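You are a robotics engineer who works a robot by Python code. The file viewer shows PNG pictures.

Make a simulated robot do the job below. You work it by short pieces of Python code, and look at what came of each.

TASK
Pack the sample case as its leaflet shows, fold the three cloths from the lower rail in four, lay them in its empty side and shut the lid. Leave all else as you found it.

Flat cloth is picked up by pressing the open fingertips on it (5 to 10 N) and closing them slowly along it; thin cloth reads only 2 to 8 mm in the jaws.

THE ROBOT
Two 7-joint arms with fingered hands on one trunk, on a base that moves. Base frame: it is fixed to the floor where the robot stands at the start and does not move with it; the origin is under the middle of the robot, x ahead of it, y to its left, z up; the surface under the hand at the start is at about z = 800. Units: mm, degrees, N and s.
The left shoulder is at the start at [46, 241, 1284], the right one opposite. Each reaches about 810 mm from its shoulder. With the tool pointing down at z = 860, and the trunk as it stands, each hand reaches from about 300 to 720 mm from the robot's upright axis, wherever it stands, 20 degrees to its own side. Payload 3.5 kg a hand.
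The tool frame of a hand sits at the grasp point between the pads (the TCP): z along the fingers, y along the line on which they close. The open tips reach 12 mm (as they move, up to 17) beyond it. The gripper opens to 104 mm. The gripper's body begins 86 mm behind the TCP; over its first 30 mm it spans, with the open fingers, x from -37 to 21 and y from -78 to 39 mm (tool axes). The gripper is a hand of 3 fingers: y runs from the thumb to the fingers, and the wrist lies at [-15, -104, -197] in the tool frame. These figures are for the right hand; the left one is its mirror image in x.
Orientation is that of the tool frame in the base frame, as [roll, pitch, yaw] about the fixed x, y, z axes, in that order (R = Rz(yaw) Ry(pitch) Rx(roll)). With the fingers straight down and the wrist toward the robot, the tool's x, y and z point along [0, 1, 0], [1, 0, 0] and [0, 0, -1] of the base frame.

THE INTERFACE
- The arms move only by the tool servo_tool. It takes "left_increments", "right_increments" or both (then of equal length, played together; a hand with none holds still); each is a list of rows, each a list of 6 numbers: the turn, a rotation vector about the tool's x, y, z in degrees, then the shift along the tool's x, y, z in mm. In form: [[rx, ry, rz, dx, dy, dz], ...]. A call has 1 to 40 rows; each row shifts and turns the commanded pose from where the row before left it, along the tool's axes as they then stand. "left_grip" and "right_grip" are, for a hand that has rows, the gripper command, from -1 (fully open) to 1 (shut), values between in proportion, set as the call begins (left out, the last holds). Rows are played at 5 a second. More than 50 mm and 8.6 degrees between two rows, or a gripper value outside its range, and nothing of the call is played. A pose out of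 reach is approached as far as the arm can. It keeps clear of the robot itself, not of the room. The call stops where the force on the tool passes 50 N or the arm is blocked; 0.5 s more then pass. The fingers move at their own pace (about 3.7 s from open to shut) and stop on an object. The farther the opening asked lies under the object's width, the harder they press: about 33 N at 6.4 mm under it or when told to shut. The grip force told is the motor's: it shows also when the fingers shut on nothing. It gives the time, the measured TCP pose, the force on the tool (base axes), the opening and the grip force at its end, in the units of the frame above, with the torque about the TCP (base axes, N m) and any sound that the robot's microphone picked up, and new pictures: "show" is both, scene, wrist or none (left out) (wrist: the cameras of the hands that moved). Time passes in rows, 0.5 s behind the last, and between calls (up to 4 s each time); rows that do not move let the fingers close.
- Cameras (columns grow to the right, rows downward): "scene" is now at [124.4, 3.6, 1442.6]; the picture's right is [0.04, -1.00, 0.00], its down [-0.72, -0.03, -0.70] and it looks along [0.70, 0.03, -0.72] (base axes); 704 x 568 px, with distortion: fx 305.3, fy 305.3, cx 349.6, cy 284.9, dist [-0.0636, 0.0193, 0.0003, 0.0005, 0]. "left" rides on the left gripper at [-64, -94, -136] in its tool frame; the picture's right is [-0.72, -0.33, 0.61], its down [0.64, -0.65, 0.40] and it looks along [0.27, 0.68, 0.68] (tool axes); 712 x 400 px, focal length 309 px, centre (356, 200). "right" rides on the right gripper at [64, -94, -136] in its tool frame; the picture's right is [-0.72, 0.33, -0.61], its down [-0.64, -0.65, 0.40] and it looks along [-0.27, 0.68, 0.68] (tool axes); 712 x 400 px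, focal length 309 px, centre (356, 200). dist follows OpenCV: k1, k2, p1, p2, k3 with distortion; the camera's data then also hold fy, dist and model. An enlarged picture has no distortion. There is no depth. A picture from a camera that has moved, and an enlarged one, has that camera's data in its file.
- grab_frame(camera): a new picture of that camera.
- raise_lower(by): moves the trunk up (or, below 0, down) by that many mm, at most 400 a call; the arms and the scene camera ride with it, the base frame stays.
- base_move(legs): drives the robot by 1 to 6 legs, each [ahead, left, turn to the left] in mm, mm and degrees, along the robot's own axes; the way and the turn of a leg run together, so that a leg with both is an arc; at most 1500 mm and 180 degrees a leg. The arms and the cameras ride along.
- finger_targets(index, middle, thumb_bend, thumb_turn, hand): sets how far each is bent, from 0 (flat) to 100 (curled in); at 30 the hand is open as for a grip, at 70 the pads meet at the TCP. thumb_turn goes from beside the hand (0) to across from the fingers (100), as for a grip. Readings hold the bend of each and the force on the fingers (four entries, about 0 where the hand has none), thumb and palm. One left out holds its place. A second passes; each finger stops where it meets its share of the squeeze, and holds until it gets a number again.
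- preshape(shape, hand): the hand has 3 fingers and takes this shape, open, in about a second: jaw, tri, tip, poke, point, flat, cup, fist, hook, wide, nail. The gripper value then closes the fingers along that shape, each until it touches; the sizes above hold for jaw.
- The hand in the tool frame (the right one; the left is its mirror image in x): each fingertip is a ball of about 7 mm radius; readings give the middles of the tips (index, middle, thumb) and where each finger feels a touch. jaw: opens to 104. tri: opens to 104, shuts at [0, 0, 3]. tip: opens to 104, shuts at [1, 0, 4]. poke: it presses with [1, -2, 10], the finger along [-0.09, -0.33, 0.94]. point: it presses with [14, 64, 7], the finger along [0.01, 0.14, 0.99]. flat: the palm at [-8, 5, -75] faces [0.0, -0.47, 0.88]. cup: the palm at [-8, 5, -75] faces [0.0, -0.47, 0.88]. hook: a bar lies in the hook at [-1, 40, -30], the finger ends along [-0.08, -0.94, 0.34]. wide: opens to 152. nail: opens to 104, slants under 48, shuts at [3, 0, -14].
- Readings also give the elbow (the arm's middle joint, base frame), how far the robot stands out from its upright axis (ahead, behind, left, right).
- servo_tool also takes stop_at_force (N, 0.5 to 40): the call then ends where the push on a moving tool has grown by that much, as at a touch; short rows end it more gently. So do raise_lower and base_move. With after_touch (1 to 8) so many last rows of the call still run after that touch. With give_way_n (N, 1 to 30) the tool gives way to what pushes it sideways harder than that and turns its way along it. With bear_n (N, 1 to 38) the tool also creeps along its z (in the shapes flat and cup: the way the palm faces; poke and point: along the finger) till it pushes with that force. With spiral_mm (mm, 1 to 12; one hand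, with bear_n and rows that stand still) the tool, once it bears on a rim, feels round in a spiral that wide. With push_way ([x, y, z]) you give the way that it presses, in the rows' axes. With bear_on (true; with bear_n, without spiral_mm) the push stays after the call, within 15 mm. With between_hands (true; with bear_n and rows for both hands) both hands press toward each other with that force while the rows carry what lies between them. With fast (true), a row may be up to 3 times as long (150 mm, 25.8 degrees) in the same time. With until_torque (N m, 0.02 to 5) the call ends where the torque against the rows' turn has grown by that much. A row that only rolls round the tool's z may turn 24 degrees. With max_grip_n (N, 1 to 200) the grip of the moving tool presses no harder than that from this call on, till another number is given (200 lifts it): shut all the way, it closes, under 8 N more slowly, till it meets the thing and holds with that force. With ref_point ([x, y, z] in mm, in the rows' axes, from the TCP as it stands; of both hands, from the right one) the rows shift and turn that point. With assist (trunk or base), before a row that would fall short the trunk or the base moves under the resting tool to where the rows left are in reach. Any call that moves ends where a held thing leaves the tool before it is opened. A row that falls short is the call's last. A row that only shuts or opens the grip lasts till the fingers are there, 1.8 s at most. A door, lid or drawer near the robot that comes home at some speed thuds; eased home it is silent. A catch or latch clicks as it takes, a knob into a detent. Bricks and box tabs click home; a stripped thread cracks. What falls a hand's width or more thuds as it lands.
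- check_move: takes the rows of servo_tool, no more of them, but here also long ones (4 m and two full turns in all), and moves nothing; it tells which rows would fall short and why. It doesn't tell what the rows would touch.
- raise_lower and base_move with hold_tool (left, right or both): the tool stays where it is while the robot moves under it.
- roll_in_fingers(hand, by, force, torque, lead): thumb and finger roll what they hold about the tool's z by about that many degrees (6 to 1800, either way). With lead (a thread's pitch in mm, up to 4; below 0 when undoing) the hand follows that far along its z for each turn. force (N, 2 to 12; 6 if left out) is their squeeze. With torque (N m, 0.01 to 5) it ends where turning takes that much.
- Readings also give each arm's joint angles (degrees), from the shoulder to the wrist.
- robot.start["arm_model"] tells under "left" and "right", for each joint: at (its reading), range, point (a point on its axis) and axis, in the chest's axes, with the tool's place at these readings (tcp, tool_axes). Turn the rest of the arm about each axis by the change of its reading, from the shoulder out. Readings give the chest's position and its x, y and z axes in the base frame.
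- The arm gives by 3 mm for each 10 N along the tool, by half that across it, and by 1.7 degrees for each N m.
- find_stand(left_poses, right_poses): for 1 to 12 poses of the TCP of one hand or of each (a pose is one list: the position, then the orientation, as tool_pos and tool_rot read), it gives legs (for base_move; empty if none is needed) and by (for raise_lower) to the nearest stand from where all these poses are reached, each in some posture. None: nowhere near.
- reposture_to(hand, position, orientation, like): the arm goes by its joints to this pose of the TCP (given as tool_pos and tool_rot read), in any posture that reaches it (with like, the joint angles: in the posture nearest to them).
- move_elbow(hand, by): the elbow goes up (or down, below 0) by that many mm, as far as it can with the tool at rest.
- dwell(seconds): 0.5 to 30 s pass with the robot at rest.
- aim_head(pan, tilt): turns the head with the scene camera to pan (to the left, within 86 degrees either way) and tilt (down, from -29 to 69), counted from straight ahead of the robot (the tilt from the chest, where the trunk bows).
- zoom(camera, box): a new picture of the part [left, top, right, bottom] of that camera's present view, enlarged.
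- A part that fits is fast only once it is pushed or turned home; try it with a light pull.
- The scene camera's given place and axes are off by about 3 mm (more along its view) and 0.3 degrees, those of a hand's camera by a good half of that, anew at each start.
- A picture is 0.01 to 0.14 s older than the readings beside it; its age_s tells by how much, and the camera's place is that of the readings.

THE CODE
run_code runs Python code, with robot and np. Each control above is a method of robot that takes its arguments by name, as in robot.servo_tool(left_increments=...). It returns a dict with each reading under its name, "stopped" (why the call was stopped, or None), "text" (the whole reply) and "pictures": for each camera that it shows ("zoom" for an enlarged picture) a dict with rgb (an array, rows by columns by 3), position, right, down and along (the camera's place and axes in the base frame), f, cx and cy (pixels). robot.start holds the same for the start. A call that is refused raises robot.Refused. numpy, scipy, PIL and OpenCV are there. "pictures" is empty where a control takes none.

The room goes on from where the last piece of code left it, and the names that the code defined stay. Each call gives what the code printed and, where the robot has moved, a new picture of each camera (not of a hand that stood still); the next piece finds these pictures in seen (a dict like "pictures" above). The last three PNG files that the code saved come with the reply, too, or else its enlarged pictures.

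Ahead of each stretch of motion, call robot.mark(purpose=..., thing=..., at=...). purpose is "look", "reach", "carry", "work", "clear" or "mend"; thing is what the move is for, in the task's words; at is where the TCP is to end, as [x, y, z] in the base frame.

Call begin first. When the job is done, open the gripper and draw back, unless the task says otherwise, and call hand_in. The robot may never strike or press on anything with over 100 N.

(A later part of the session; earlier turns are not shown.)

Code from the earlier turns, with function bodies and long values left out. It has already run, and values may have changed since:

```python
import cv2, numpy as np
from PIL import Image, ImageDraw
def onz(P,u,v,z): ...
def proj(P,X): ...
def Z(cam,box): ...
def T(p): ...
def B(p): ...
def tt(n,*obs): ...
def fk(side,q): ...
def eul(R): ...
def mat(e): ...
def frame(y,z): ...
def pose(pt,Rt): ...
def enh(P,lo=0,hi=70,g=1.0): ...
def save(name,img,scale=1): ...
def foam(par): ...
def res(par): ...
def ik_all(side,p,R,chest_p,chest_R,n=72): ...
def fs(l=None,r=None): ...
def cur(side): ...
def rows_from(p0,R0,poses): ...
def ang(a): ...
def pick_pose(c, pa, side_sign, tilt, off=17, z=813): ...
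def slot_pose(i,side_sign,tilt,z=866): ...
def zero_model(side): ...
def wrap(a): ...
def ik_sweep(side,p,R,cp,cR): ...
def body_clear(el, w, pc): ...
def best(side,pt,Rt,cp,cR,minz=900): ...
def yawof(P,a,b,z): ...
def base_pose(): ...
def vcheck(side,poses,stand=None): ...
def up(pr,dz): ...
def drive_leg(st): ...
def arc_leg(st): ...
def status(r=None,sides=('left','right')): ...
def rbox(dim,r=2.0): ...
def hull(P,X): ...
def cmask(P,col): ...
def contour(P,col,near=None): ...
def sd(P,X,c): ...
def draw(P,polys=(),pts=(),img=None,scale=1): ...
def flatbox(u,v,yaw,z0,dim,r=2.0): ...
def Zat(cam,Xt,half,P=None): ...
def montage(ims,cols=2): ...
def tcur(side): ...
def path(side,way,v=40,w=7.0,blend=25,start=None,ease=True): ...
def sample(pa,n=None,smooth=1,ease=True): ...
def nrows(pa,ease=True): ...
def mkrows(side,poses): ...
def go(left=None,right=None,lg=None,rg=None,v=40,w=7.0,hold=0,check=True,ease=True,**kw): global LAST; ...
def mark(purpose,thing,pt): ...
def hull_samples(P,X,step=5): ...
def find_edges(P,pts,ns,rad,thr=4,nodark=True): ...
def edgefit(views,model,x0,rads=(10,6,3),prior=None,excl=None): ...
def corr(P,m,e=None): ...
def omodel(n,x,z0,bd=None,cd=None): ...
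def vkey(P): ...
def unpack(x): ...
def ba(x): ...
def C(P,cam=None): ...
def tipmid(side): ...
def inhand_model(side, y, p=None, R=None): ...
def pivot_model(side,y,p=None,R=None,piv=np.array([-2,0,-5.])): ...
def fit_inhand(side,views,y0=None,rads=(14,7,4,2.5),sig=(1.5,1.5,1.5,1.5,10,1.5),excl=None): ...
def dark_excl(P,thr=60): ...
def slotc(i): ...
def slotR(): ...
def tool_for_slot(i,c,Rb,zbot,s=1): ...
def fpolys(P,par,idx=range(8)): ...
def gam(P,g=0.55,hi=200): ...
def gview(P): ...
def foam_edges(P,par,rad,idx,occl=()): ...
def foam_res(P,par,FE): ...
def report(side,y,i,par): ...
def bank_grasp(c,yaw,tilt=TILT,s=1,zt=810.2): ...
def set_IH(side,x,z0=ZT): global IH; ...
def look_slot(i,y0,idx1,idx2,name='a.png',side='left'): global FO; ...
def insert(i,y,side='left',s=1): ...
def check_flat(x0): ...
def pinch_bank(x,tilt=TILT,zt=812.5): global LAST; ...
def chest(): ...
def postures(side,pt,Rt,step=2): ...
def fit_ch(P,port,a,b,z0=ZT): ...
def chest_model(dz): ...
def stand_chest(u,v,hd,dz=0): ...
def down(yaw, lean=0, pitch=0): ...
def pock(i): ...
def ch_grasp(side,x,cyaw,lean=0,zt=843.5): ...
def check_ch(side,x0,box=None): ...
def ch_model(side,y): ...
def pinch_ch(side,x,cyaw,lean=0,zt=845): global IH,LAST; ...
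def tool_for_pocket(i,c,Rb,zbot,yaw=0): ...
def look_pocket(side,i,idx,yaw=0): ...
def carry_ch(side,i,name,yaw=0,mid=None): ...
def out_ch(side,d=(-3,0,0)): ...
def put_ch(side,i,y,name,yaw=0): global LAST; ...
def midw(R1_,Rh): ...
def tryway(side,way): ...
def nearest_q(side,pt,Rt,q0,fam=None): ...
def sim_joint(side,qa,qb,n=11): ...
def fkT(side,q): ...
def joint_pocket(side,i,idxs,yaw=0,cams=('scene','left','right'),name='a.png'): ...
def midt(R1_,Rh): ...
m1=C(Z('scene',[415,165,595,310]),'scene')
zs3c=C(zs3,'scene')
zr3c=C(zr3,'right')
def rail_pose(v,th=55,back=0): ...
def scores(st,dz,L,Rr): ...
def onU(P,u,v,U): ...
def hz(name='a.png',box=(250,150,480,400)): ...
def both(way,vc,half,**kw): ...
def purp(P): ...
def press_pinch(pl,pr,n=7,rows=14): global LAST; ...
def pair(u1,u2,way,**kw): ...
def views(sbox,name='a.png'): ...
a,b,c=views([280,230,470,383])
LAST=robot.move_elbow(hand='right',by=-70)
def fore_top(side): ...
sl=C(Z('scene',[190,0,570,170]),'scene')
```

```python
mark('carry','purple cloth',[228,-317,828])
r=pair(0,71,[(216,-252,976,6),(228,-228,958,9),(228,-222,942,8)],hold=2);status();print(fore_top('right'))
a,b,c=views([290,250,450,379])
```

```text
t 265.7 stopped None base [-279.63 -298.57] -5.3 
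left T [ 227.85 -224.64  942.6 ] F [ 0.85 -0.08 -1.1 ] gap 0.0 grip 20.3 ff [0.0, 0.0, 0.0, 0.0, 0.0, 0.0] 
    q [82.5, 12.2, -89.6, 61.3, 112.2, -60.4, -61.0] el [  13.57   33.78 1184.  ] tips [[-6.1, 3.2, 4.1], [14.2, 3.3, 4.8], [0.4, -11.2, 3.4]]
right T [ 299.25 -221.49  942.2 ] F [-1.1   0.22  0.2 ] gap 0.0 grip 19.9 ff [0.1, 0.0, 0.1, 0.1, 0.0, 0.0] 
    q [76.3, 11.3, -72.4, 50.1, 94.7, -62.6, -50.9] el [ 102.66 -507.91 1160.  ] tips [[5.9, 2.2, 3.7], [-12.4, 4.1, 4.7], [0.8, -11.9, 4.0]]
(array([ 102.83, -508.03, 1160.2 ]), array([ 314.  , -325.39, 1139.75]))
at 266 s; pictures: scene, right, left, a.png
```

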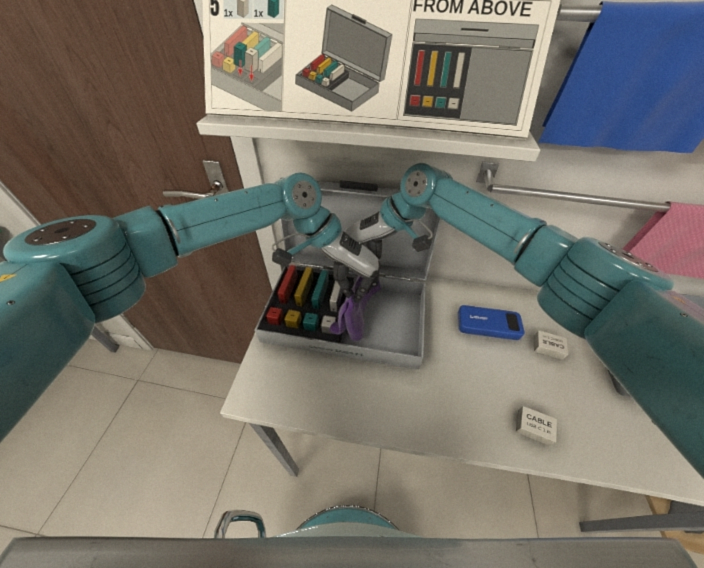

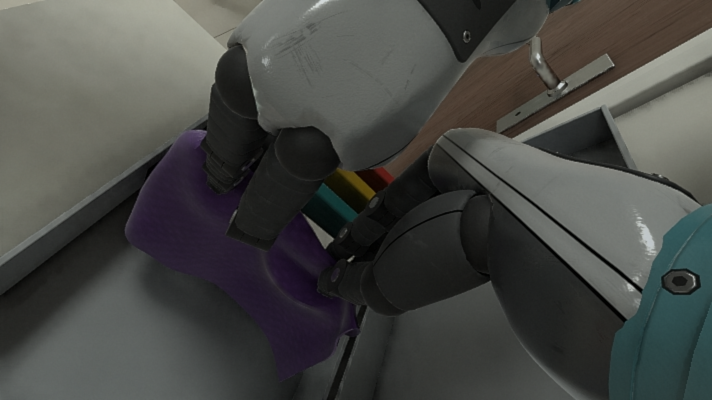

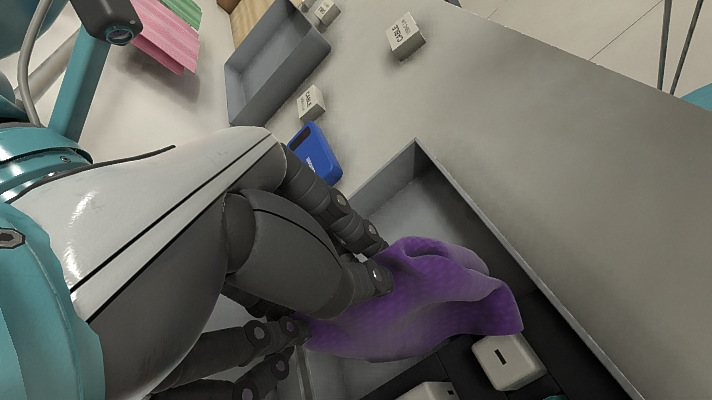

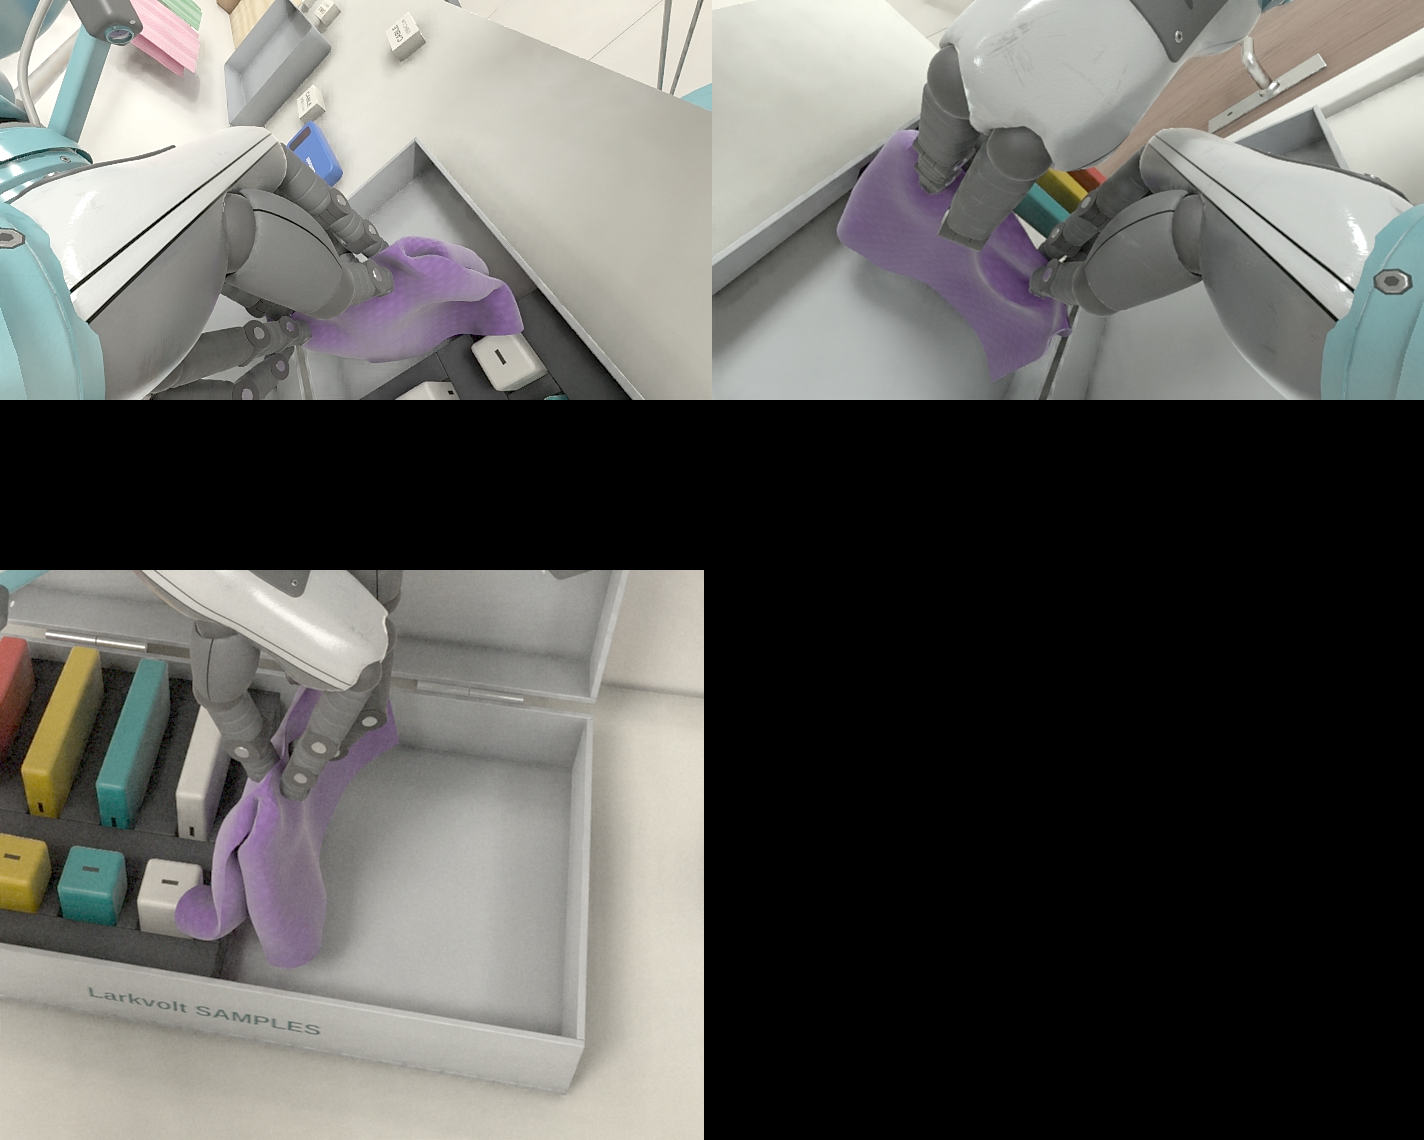

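```python
mark('work','purple cloth',[228,-317,829])
r=pair(0,71,[(228,-224,929,8),(228,-250,912,12),(228,-305,848,14),(228,-318,830,7)],hold=1);status()
a,b,c=views([300,270,450,391])
```

```text
t 269.2 stopped None base [-279.63 -298.57] -5.3 
left T [ 226.78 -320.    830.2 ] F [ 1.71 -0.57  0.  ] gap 0.0 grip 20.4 ff [0.1, 0.0, 0.0, 0.0, 0.0, 0.0] 
    q [70.0, -15.4, -88.3, 20.9, 111.6, -57.1, -78.9] el [   1.05 -113.75 1129.  ] tips [[-6.1, 3.2, 4.1], [14.2, 3.3, 4.8], [0.4, -11.2, 3.4]]
right T [ 299.31 -315.3   831.4 ] F [-2.69  2.27  3.8 ] gap 0.0 grip 19.7 ff [0.1, 0.1, 0.1, 0.1, 0.1, 0.1] 
    q [64.0, 18.4, -67.9, 45.2, 96.7, -59.2, -69.7] el [  80.07 -550.38 1105.  ] tips [[5.9, 2.2, 3.7], [-12.0, 2.8, 3.9], [0.8, -11.9, 4.0]]
at 269 s; pictures: scene, right, left, a.png
```

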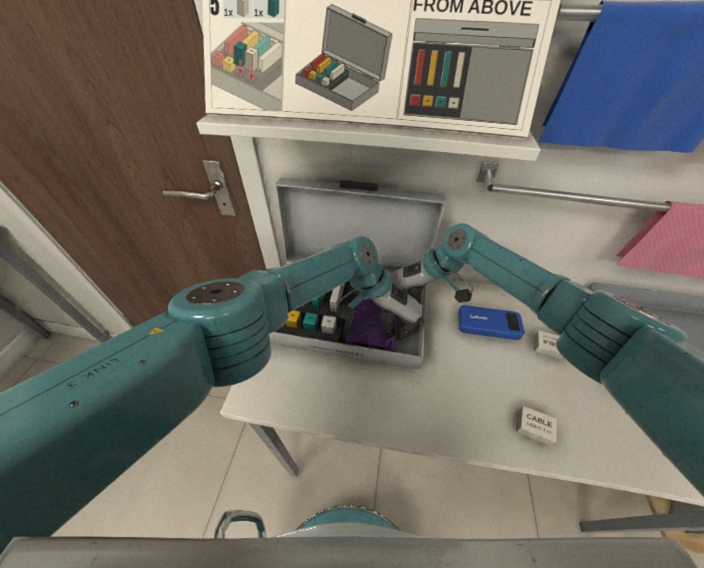

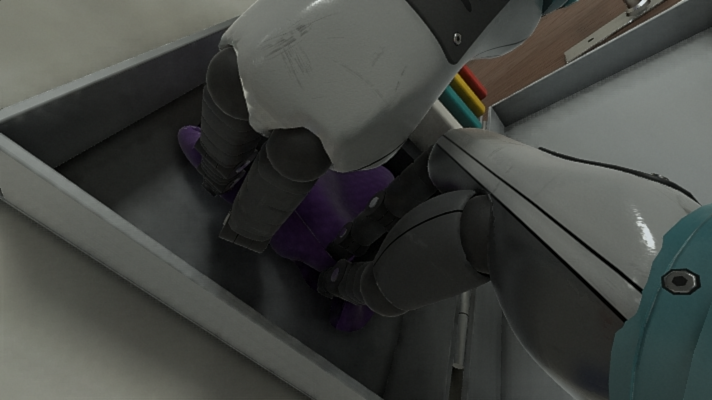

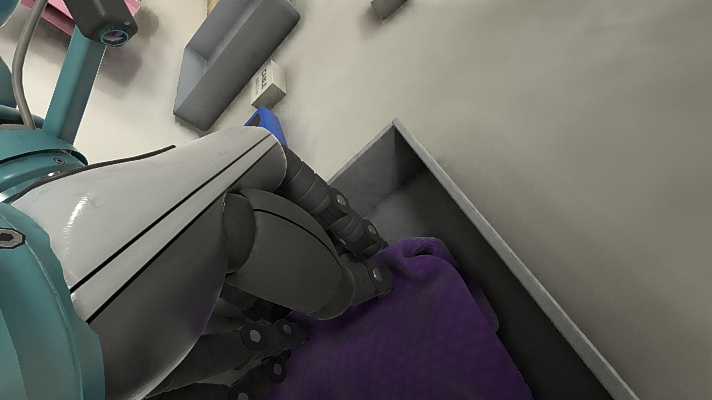

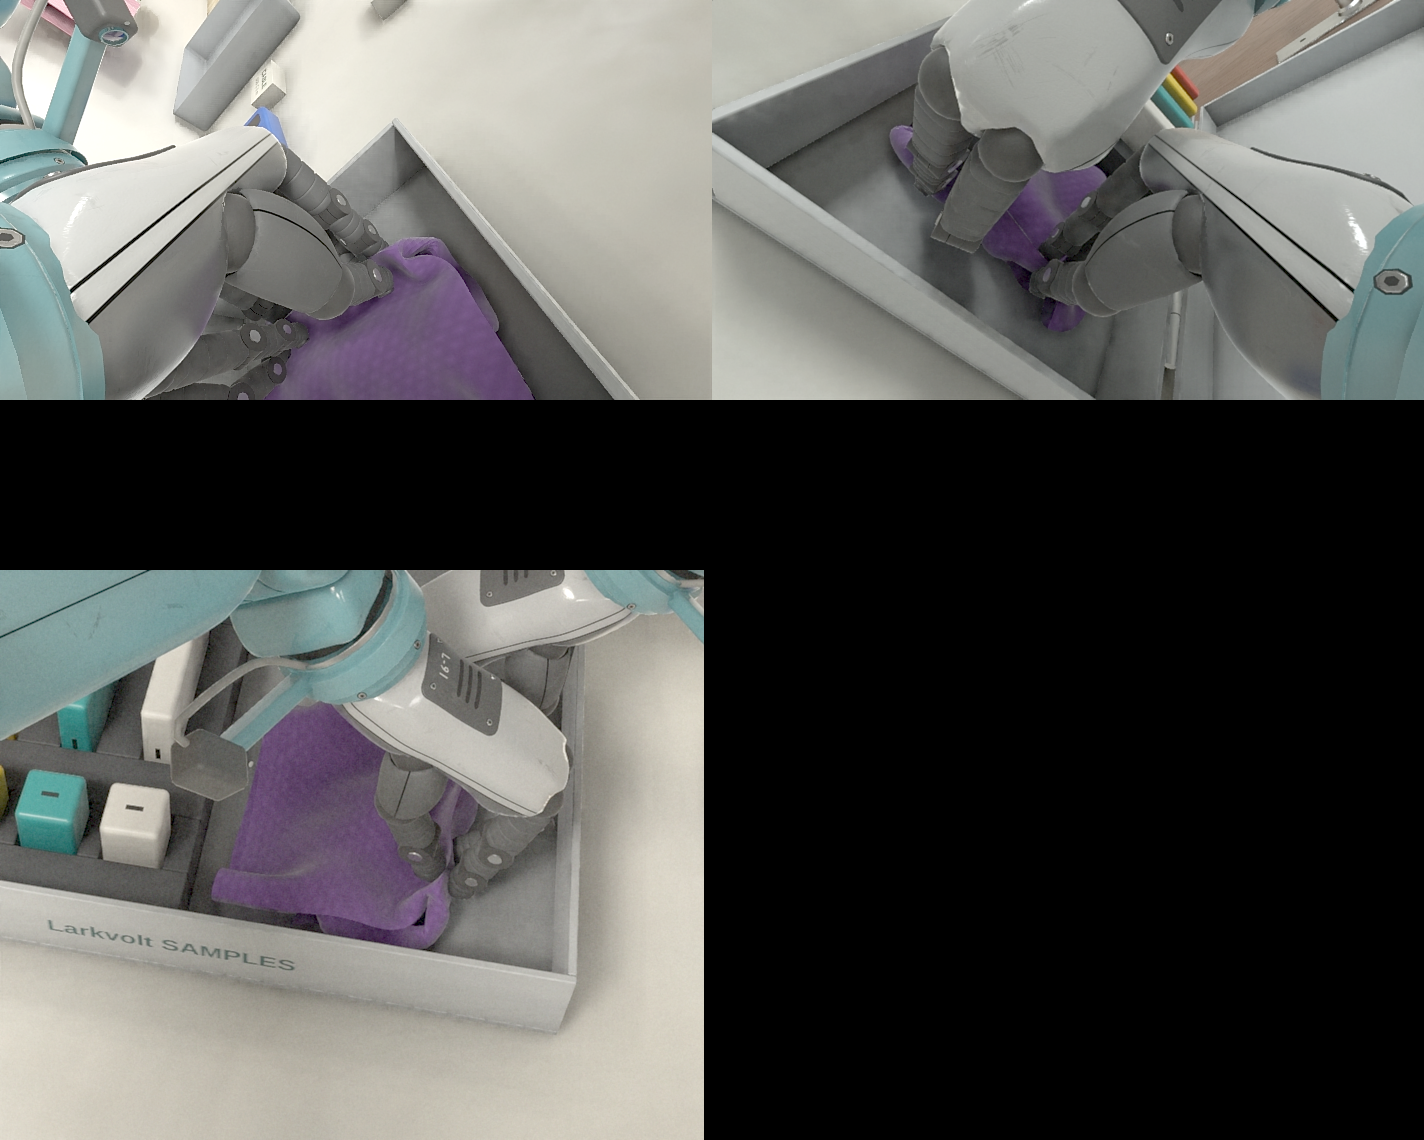

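```python
import inspect
status()
```

```text
t 269.2 stopped None base [-279.63 -298.57] -5.3 
left T [ 226.78 -320.    830.2 ] F [ 1.71 -0.57  0.  ] gap 0.0 grip 20.4 ff [0.1, 0.0, 0.0, 0.0, 0.0, 0.0] 
    q [70.0, -15.4, -88.3, 20.9, 111.6, -57.1, -78.9] el [   1.05 -113.75 1129.  ] tips [[-6.1, 3.2, 4.1], [14.2, 3.3, 4.8], [0.4, -11.2, 3.4]]
right T [ 299.31 -315.3   831.4 ] F [-2.69  2.27  3.8 ] gap 0.0 grip 19.7 ff [0.1, 0.1, 0.1, 0.1, 0.1, 0.1] 
    q [64.0, 18.4, -67.9, 45.2, 96.7, -59.2, -69.7] el [  80.07 -550.38 1105.  ] tips [[5.9, 2.2, 3.7], [-12.0, 2.8, 3.9], [0.8, -11.9, 4.0]]
at 269 s; pictures: none, as the robot has not moved
```

```python
P=robot.grab_frame(camera='scene')['pictures']['scene']
save('s.png',P['rgb'])
z=Zat('scene',[270,-290,815],130)
save('z.png',gam(z,0.6))
a=C(robot.grab_frame(camera='left')['pictures']['left'],'left');b=C(robot.grab_frame(camera='right')['pictures']['right'],'right')
save('a.png',montage([gam(a,0.55),gam(b,0.55)]))
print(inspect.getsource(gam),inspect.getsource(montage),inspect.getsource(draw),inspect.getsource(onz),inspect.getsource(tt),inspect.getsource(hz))
```

```text
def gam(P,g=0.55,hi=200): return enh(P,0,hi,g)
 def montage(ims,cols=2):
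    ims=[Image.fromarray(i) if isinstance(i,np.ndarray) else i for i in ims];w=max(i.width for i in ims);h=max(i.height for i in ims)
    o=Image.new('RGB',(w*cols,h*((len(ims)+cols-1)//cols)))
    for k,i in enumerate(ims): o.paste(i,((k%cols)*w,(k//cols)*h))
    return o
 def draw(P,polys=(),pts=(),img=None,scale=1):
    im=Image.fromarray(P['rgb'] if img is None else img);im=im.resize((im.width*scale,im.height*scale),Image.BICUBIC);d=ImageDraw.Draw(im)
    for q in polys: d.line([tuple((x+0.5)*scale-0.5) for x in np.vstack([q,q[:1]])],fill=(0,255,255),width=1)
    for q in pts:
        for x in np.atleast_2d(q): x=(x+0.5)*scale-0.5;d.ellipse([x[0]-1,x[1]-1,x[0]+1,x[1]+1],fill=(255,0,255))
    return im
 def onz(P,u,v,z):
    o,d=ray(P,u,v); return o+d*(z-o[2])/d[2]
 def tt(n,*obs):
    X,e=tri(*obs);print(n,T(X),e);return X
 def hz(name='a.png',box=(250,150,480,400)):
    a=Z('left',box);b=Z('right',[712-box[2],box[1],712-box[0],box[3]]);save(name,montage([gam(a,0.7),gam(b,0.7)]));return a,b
at 269 s; pictures: s.png, z.png, a.png
```

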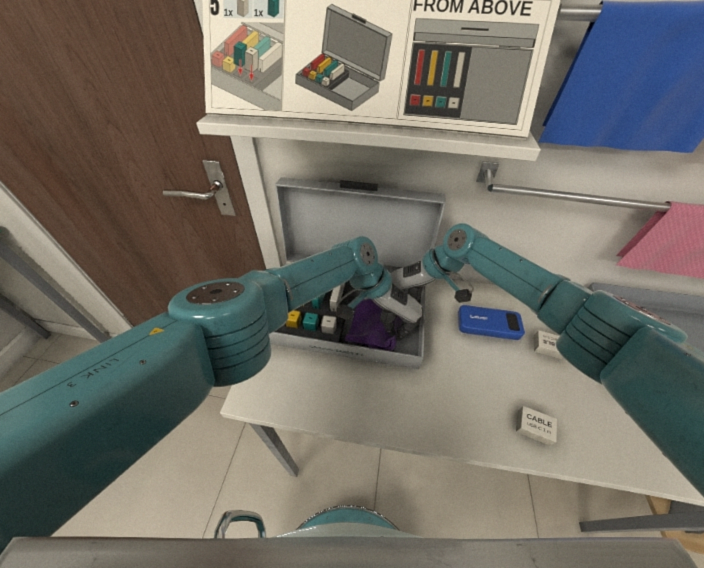

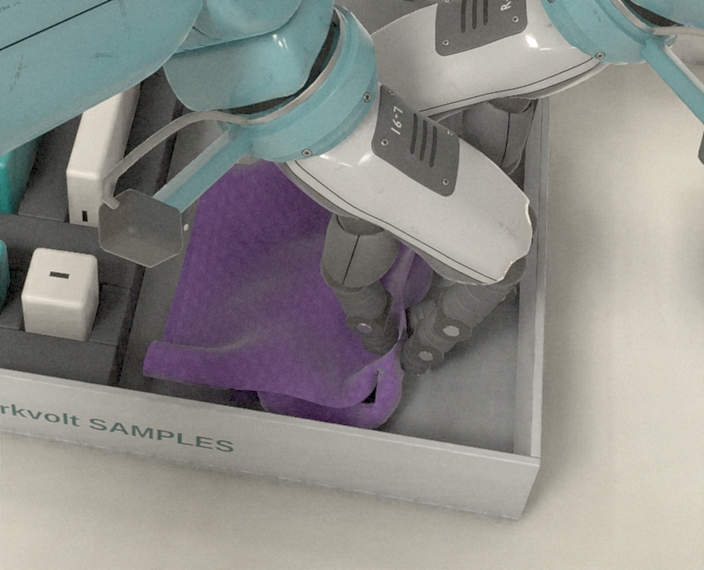

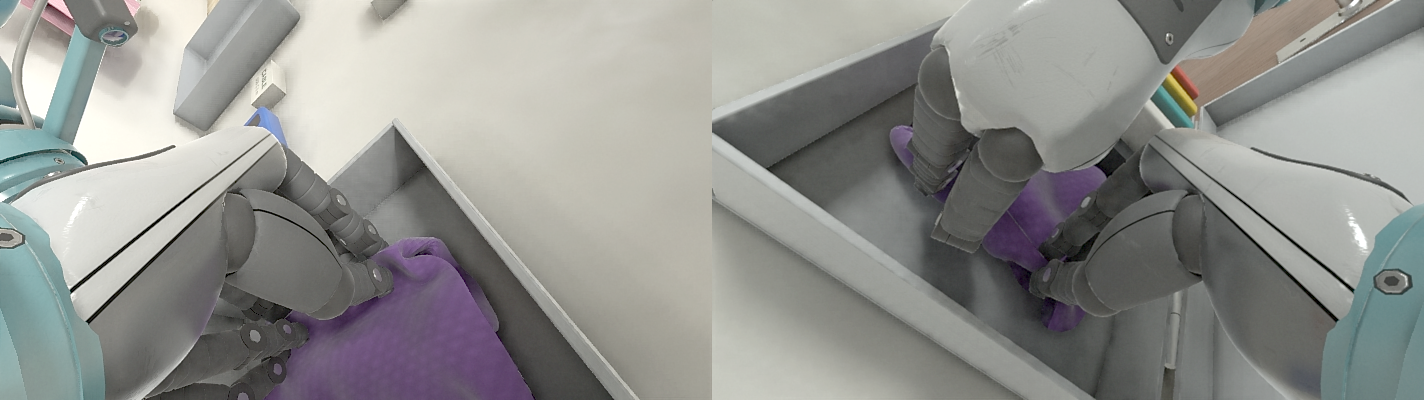

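```python
a=C(Z('left',[300,200,656,400]),'left')
s=C(Zat('scene',[200,-270,815],60),'scene')
save('a.png',np.array(Image.fromarray(gam(a,0.55)).resize((1424,800),Image.BICUBIC)))
save('z.png',np.array(Image.fromarray(gam(s,0.55)).resize((1056,852),Image.BICUBIC)))
print(a['rgb'].shape,s['rgb'].shape,T(a['position']),T(s['position']))
```

```text
(400, 712, 3) (570, 704, 3) [ 161.85 -227.16  966.77] [-153.81 -279.47 1406.2 ]
at 269 s; pictures: a.png, z.png
```

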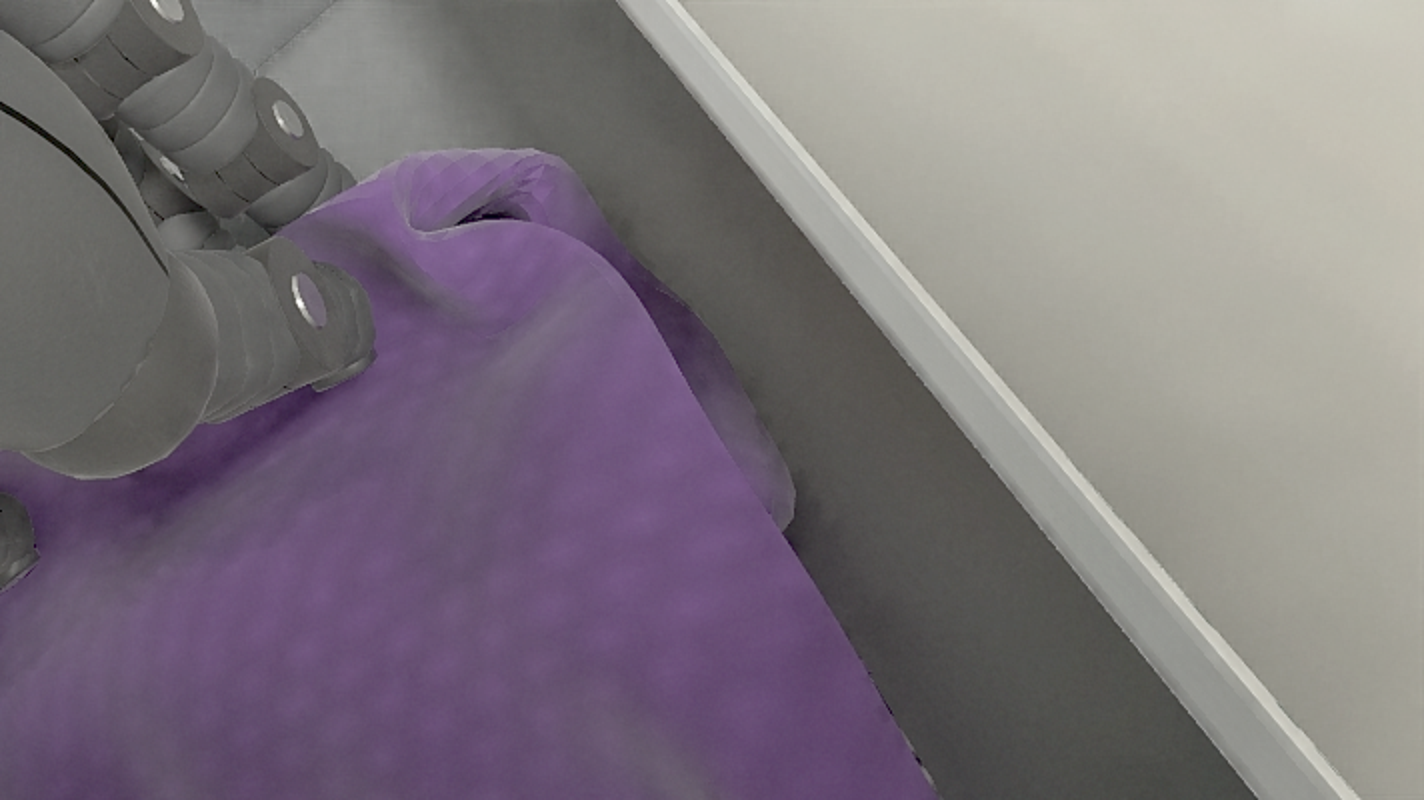

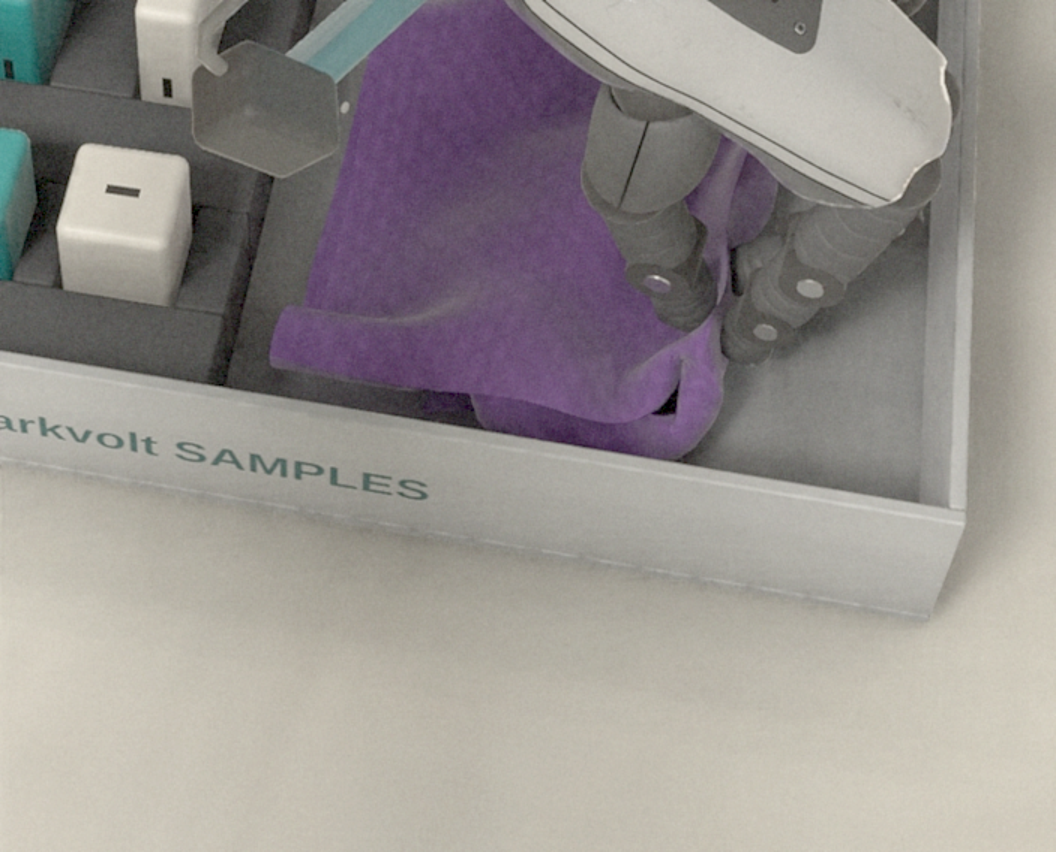

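```python
def chk(left=None,right=None,v=40,w=7.0,ease=True):
    pas={s:path(s,x,v,w) for s,x in(('left',left),('right',right)) if x is not None}
    n=max(nrows(pa,ease) for pa in pas.values())
    rows={s+'_increments':mkrows(s,sample(pa,n,ease=ease)) for s,pa in pas.items()}
    print(n,robot.check_move(**rows)['text'])
def pairw(u1,u2,way):
    return dict(left=[([u1+w[0],w[1]-1.5,w[2]],down(-90))+tuple(w[3:]) for w in way],right=[([u2+w[0],w[1]+1.5,w[2]],down(90))+tuple(w[3:]) for w in way])
chk(**pairw(227,299,[(0,-322,880,20),(0,-350,945,25),(0,-400,965,25),(0,-450,955,20),(0,-445,935,15)]))
```

```text
13 left hand would fall short: row 10, 11 (row 10: joint 2 at its end (1 is at the shoulder); short by 20.0 mm and 0.0 degrees; the last pose is in reach with the trunk moved by -250.0 mm; with assist the robot looks for a place from which the rows are in reach)
left fingertips at the last pose, as now bent (base frame): [[664.0, -393.0, 931.0], [684.0, -399.0, 930.0], [675.0, -382.0, 932.0]]
right fingertips at the last pose, as now bent (base frame): [[736.0, -405.0, 930.0], [754.0, -410.0, 930.0], [737.0, -421.0, 930.0]]
at 269 s; pictures: scene
```

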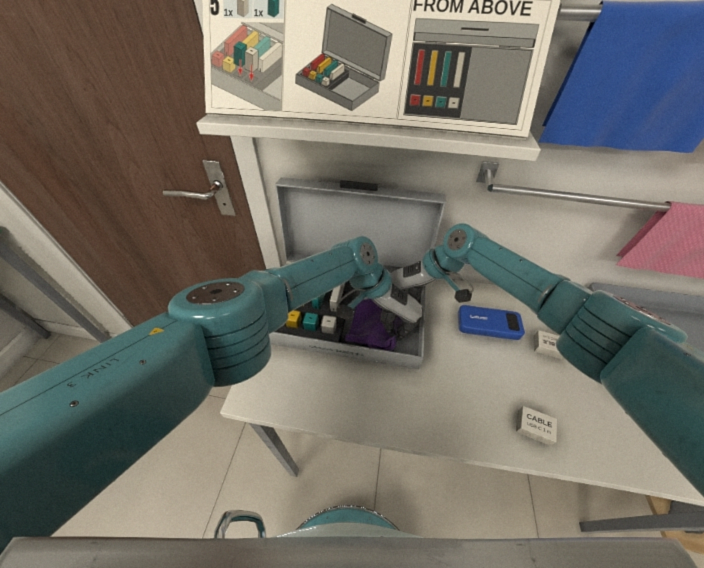

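```python
def pairw(u1,u2,way):
    # way: (dU,v,z,speed,pitchL,pitchR)
    L=[];Rr=[]
    for w in way:
        pl=w[4] if len(w)>4 else 0;pr=w[5] if len(w)>5 else 0
        L.append(([u1+w[0],w[1]-1.5,w[2]],down(-90,0,pl),w[3]));Rr.append(([u2+w[0],w[1]+1.5,w[2]],down(90,0,pr),w[3]))
    return dict(left=L,right=Rr)
for pl in (0,8,14):
  for vv in (-425,-440):
    print(pl,vv,end=' ')
    chk(**pairw(227,299,[(0,-322,880,20),(0,-350,945,25,pl/3),(0,-400,962,25,pl*0.7),(0,vv,955,20,pl),(0,vv+5,935,15,pl)]))
Ls=[([227,-440,950],down(-90)),([227,-330,868],down(-90)),([227,-245,828],down(-90)),([25,-400,812],down(-90))]
Rs=[([299,-440,950],down(90)),([299,-330,868],down(90)),([299,-245,828],down(90)),([115,-400,812],down(90))]
for st in [(-280,-299,-5.3),(-285,-330,-5),(-285,-350,-5),(-285,-330,-15),(-285,-360,0),(-285,-300,-15),(-285,-380,0)]:
    print(st,scores(st,140,Ls,Rs),scores(st,100,Ls,Rs))
```

```text
0 -425 12 left hand would fall short: row 10 (row 10: joint 2 at its end (1 is at the shoulder); short by 12.0 mm and 0.0 degrees; the last pose is in reach with the trunk moved by -150.0 mm; with assist the robot looks for a place from which the rows are in reach)
left fingertips at the last pose, as now bent (base frame): [[671.0, -369.0, 931.0], [690.0, -375.0, 930.0], [682.0, -358.0, 932.0]]
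right fingertips at the last pose, as now bent (base frame): [[743.0, -381.0, 930.0], [760.0, -386.0, 930.0], [744.0, -397.0, 930.0]]
0 -440 12 left hand would fall short: row 9, 10 (row 9: joint 2 at its end (1 is at the shoulder); short by 8.0 mm and 0.0 degrees; the last pose is in reach with the trunk moved by -200.0 mm; with assist the robot looks for a place from which the rows are in reach)
left fingertips at the last pose, as now bent (base frame): [[667.0, -384.0, 931.0], [686.0, -389.0, 930.0], [678.0, -372.0, 932.0]]
right fingertips at the last pose, as now bent (base frame): [[739.0, -396.0, 929.0], [756.0, -401.0, 929.0], [740.0, -412.0, 929.0]]
8 -425 12 every row is in reach
left fingertips at the last pose, as now bent (base frame): [[671.0, -370.0, 931.0], [690.0, -375.0, 930.0], [681.0, -358.0, 930.0]]
right fingertips at the last pose, as now bent (base frame): [[743.0, -381.0, 930.0], [760.0, -386.0, 930.0], [744.0, -397.0, 930.0]]
8 -440 12 left hand would fall short: row 10 (row 10: joint 2 at its end (1 is at the shoulder); short by 5.0 mm and 0.0 degrees; the last pose is in reach with the trunk moved by -150.0 mm; with assist the robot looks for a place from which the rows are in reach)
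left fingertips at the last pose, as now bent (base frame): [[667.0, -384.0, 931.0], [686.0, -390.0, 930.0], [678.0, -372.0, 930.0]]
right fingertips at the last pose, as now bent (base frame): [[739.0, -396.0, 929.0], [756.0, -401.0, 929.0], [740.0, -412.0, 929.0]]
14 -425 12 every row is in reach
left fingertips at the last pose, as now bent (base frame): [[671.0, -370.0, 932.0], [690.0, -376.0, 931.0], [681.0, -359.0, 929.0]]
right fingertips at the last pose, as now bent (base frame): [[743.0, -381.0, 930.0], [760.0, -386.0, 930.0], [744.0, -397.0, 930.0]]
14 -440 12 every row is in reach
left fingertips at the last pose, as now bent (base frame): [[667.0, -384.0, 932.0], [686.0, -390.0, 931.0], [677.0, -373.0, 929.0]]
right fingertips at the last pose, as now bent (base frame): [[739.0, -396.0, 929.0], [756.0, -401.0, 929.0], [740.0, -412.0, 929.0]]
(-280, -299, -5.3) ([-99, 15, 24, 25], [51, 38, 16, 37]) ([-2, 20, 32, 26], [53, 49, 33, 28])
(-285, -330, -5) ([-2, 19, 23, 30], [50, 34, -6, 38]) ([5, 24, 35, 31], [51, 45, 25, 30])
(-285, -350, -5) ([5, 22, 24, 34], [50, 31, -99, 39]) ([10, 27, 37, 35], [51, 43, 19, 31])
(-285, -330, -15) ([22, 38, 45, 41], [31, -99, -99, 48]) ([25, 42, 53, 35], [40, 22, -99, 39])
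(-285, -360, 0) ([-99, 10, 6, 30], [55, 40, 11, 35]) ([0, 19, 28, 31], [53, 50, 31, 27])
(-285, -300, -15) ([16, 33, 43, 35], [31, 6, -99, 47]) ([19, 37, 49, 36], [40, 26, -99, 38])
(-285, -380, 0) ([-2, 14, 7, 34], [55, 37, -3, 36]) ([5, 22, 28, 35], [54, 48, 25, 28])
at 269 s; pictures: scene
```

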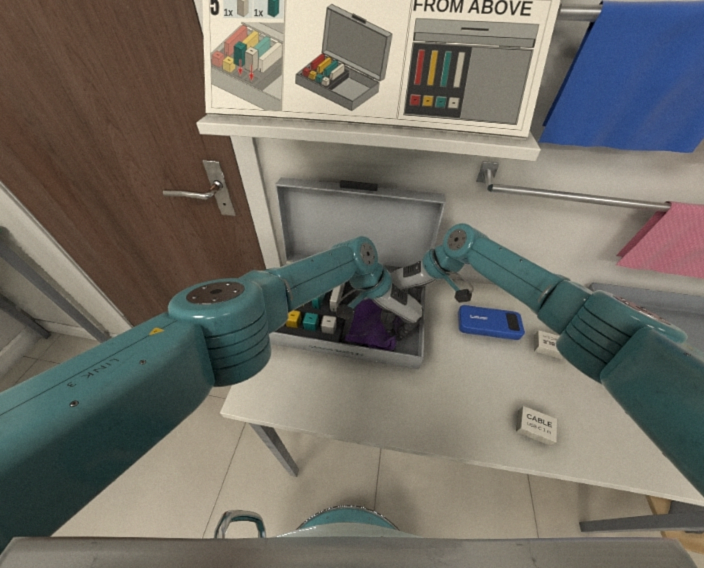

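```python
mark('mend','purple cloth',[227,-437,935])
go(**pairw(227,299,[(0,-322,880,18,4),(0,-350,940,22,10),(0,-400,962,22,14),(0,-440,955,16,14),(0,-437,937,12,14)]),max_grip_n=20,hold=2)
status();print(fore_top('left'),fore_top('right'))
z=Zat('scene',[260,-400,860],150)
a=C(robot.grab_frame(camera='left')['pictures']['left'],'left');b=C(robot.grab_frame(camera='right')['pictures']['right'],'right')
save('z.png',gam(z,0.6));save('a.png',montage([gam(a,0.55),gam(b,0.55)]))
```

```text
t 272.5 stopped None base [-279.63 -298.57] -5.3 
left T [ 226.22 -437.72  938.3 ] F [ 3.26 -0.56 -0.9 ] gap 0.0 grip 20.2 ff [0.0, 0.0, 0.0, 0.1, 0.0, 0.1] 
    q [78.0, -23.8, -89.8, 20.2, 128.7, -55.2, -77.0] el [   4.86 -154.18 1169.  ] tips [[-6.1, 3.2, 4.1], [14.2, 3.3, 4.8], [0.4, -11.2, 3.4]]
right T [ 299.12 -436.65  936.3 ] F [-2.86  0.98  0.7 ] gap 0.0 grip 20.1 ff [0.0, 0.0, 0.1, 0.0, 0.0, 0.1] 
    q [69.7, 42.1, -66.7, 68.0, 103.6, -69.4, -64.6] el [  65.43 -667.39 1154.  ] tips [[5.9, 2.2, 3.7], [-12.0, 2.8, 3.9], [0.8, -11.9, 4.0]]
(array([   5.11, -154.42, 1169.35]), array([ 242.11, -287.97, 1103.54])) (array([  65.45, -667.38, 1153.78]), array([ 314.58, -541.31, 1133.54]))
at 273 s; pictures: scene, right, left, z.png, a.png
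```

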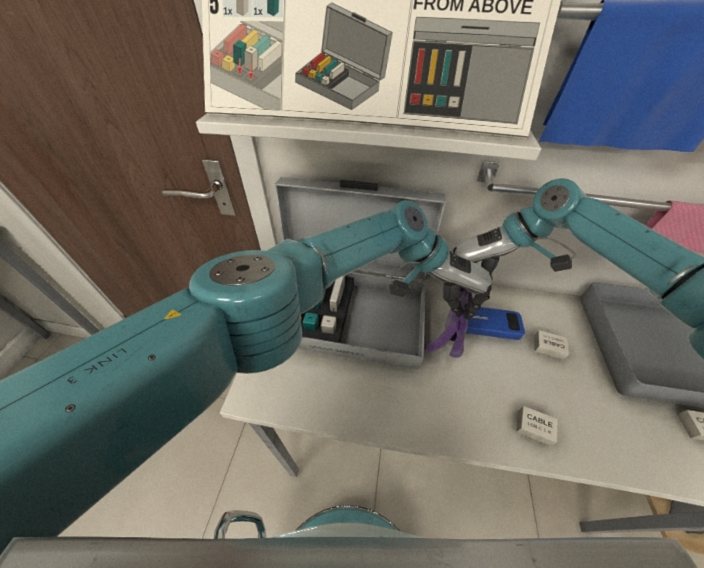

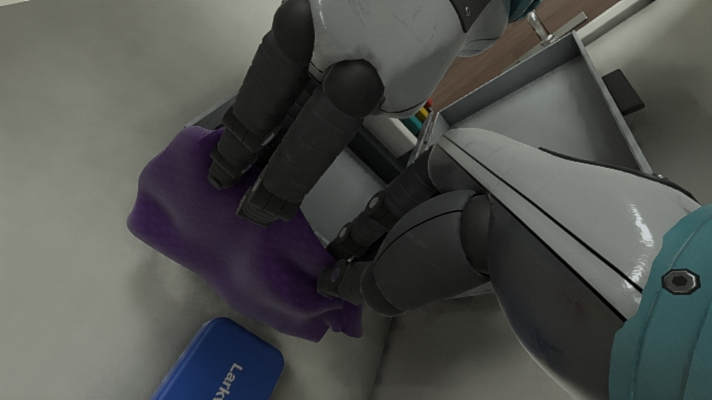

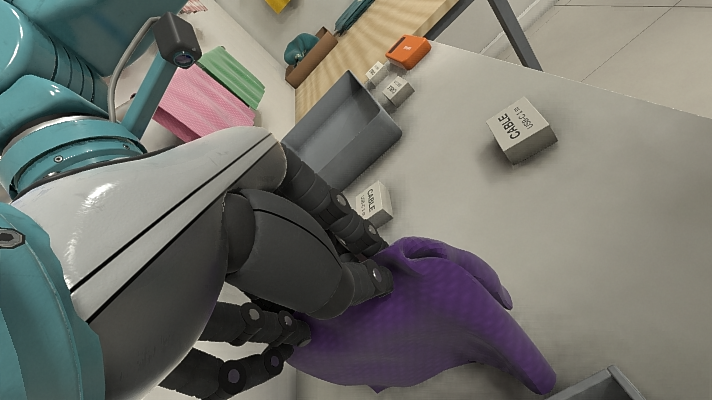

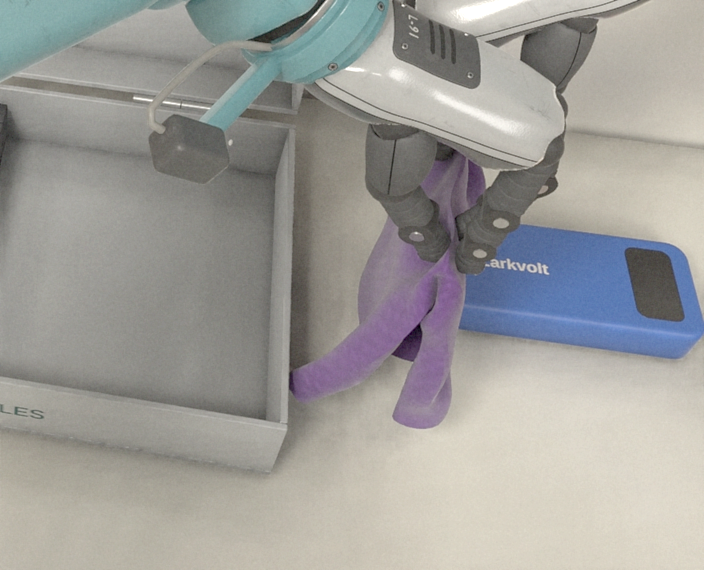

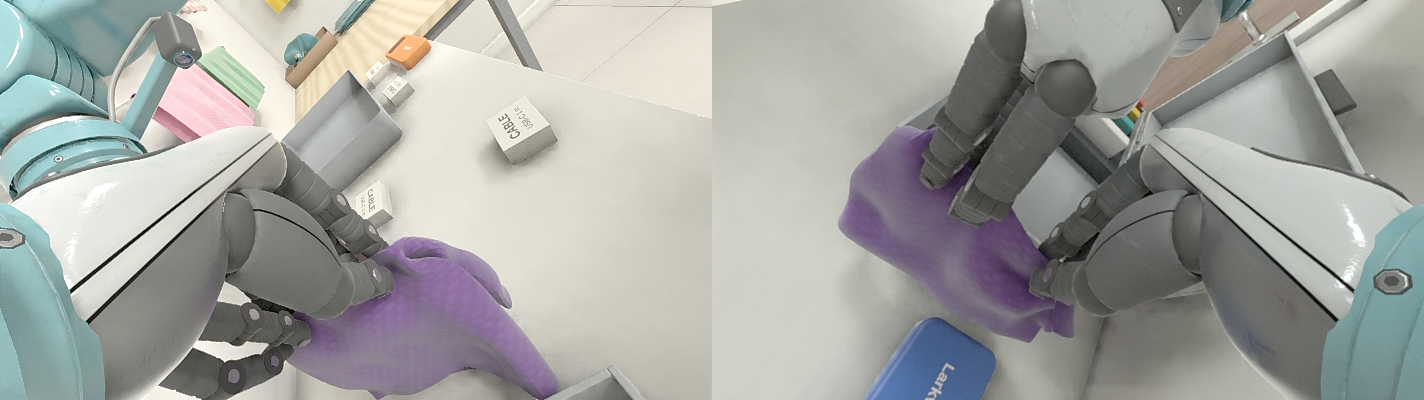

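```python
z=C(Zat('scene',[260,-400,860],150),'scene')
a=C(robot.grab_frame(camera='left')['pictures']['left'],'left');b=C(robot.grab_frame(camera='right')['pictures']['right'],'right')
tt('left flap end',(z,297,383),(a,543,385))
tt('right flap end',(z,418,422),(a,508,303))
tt('right flap end',(z,418,422),(b,133,222))
zb=C(Z('right',[220,240,420,352]),'right');za=C(Z('left',[270,230,572,400]),'left')
save('a.png',montage([gam(za,0.5),gam(zb,0.5),gam(z,0.6)]))
for n,P,q in(('far corner1',b,(318,340)),('far corner2',b,(360,336))):
    print(n,T(onz(P,*q,815)),T(onz(P,*q,830)))
```

```text
left flap end [ 198.96 -384.59  838.82] [0.3, 0.3]
right flap end [ 192.91 -446.85  823.3 ] [4.8, 4.8]
right flap end [ 192.12 -447.76  831.81] [1.2, 1.2]
far corner1 [ 364.36 -434.91  815.  ] [ 356.91 -440.56  830.  ]
far corner2 [ 404.75 -408.89  815.  ] [ 394.93 -416.06  830.  ]
at 274 s; pictures: a.png
```

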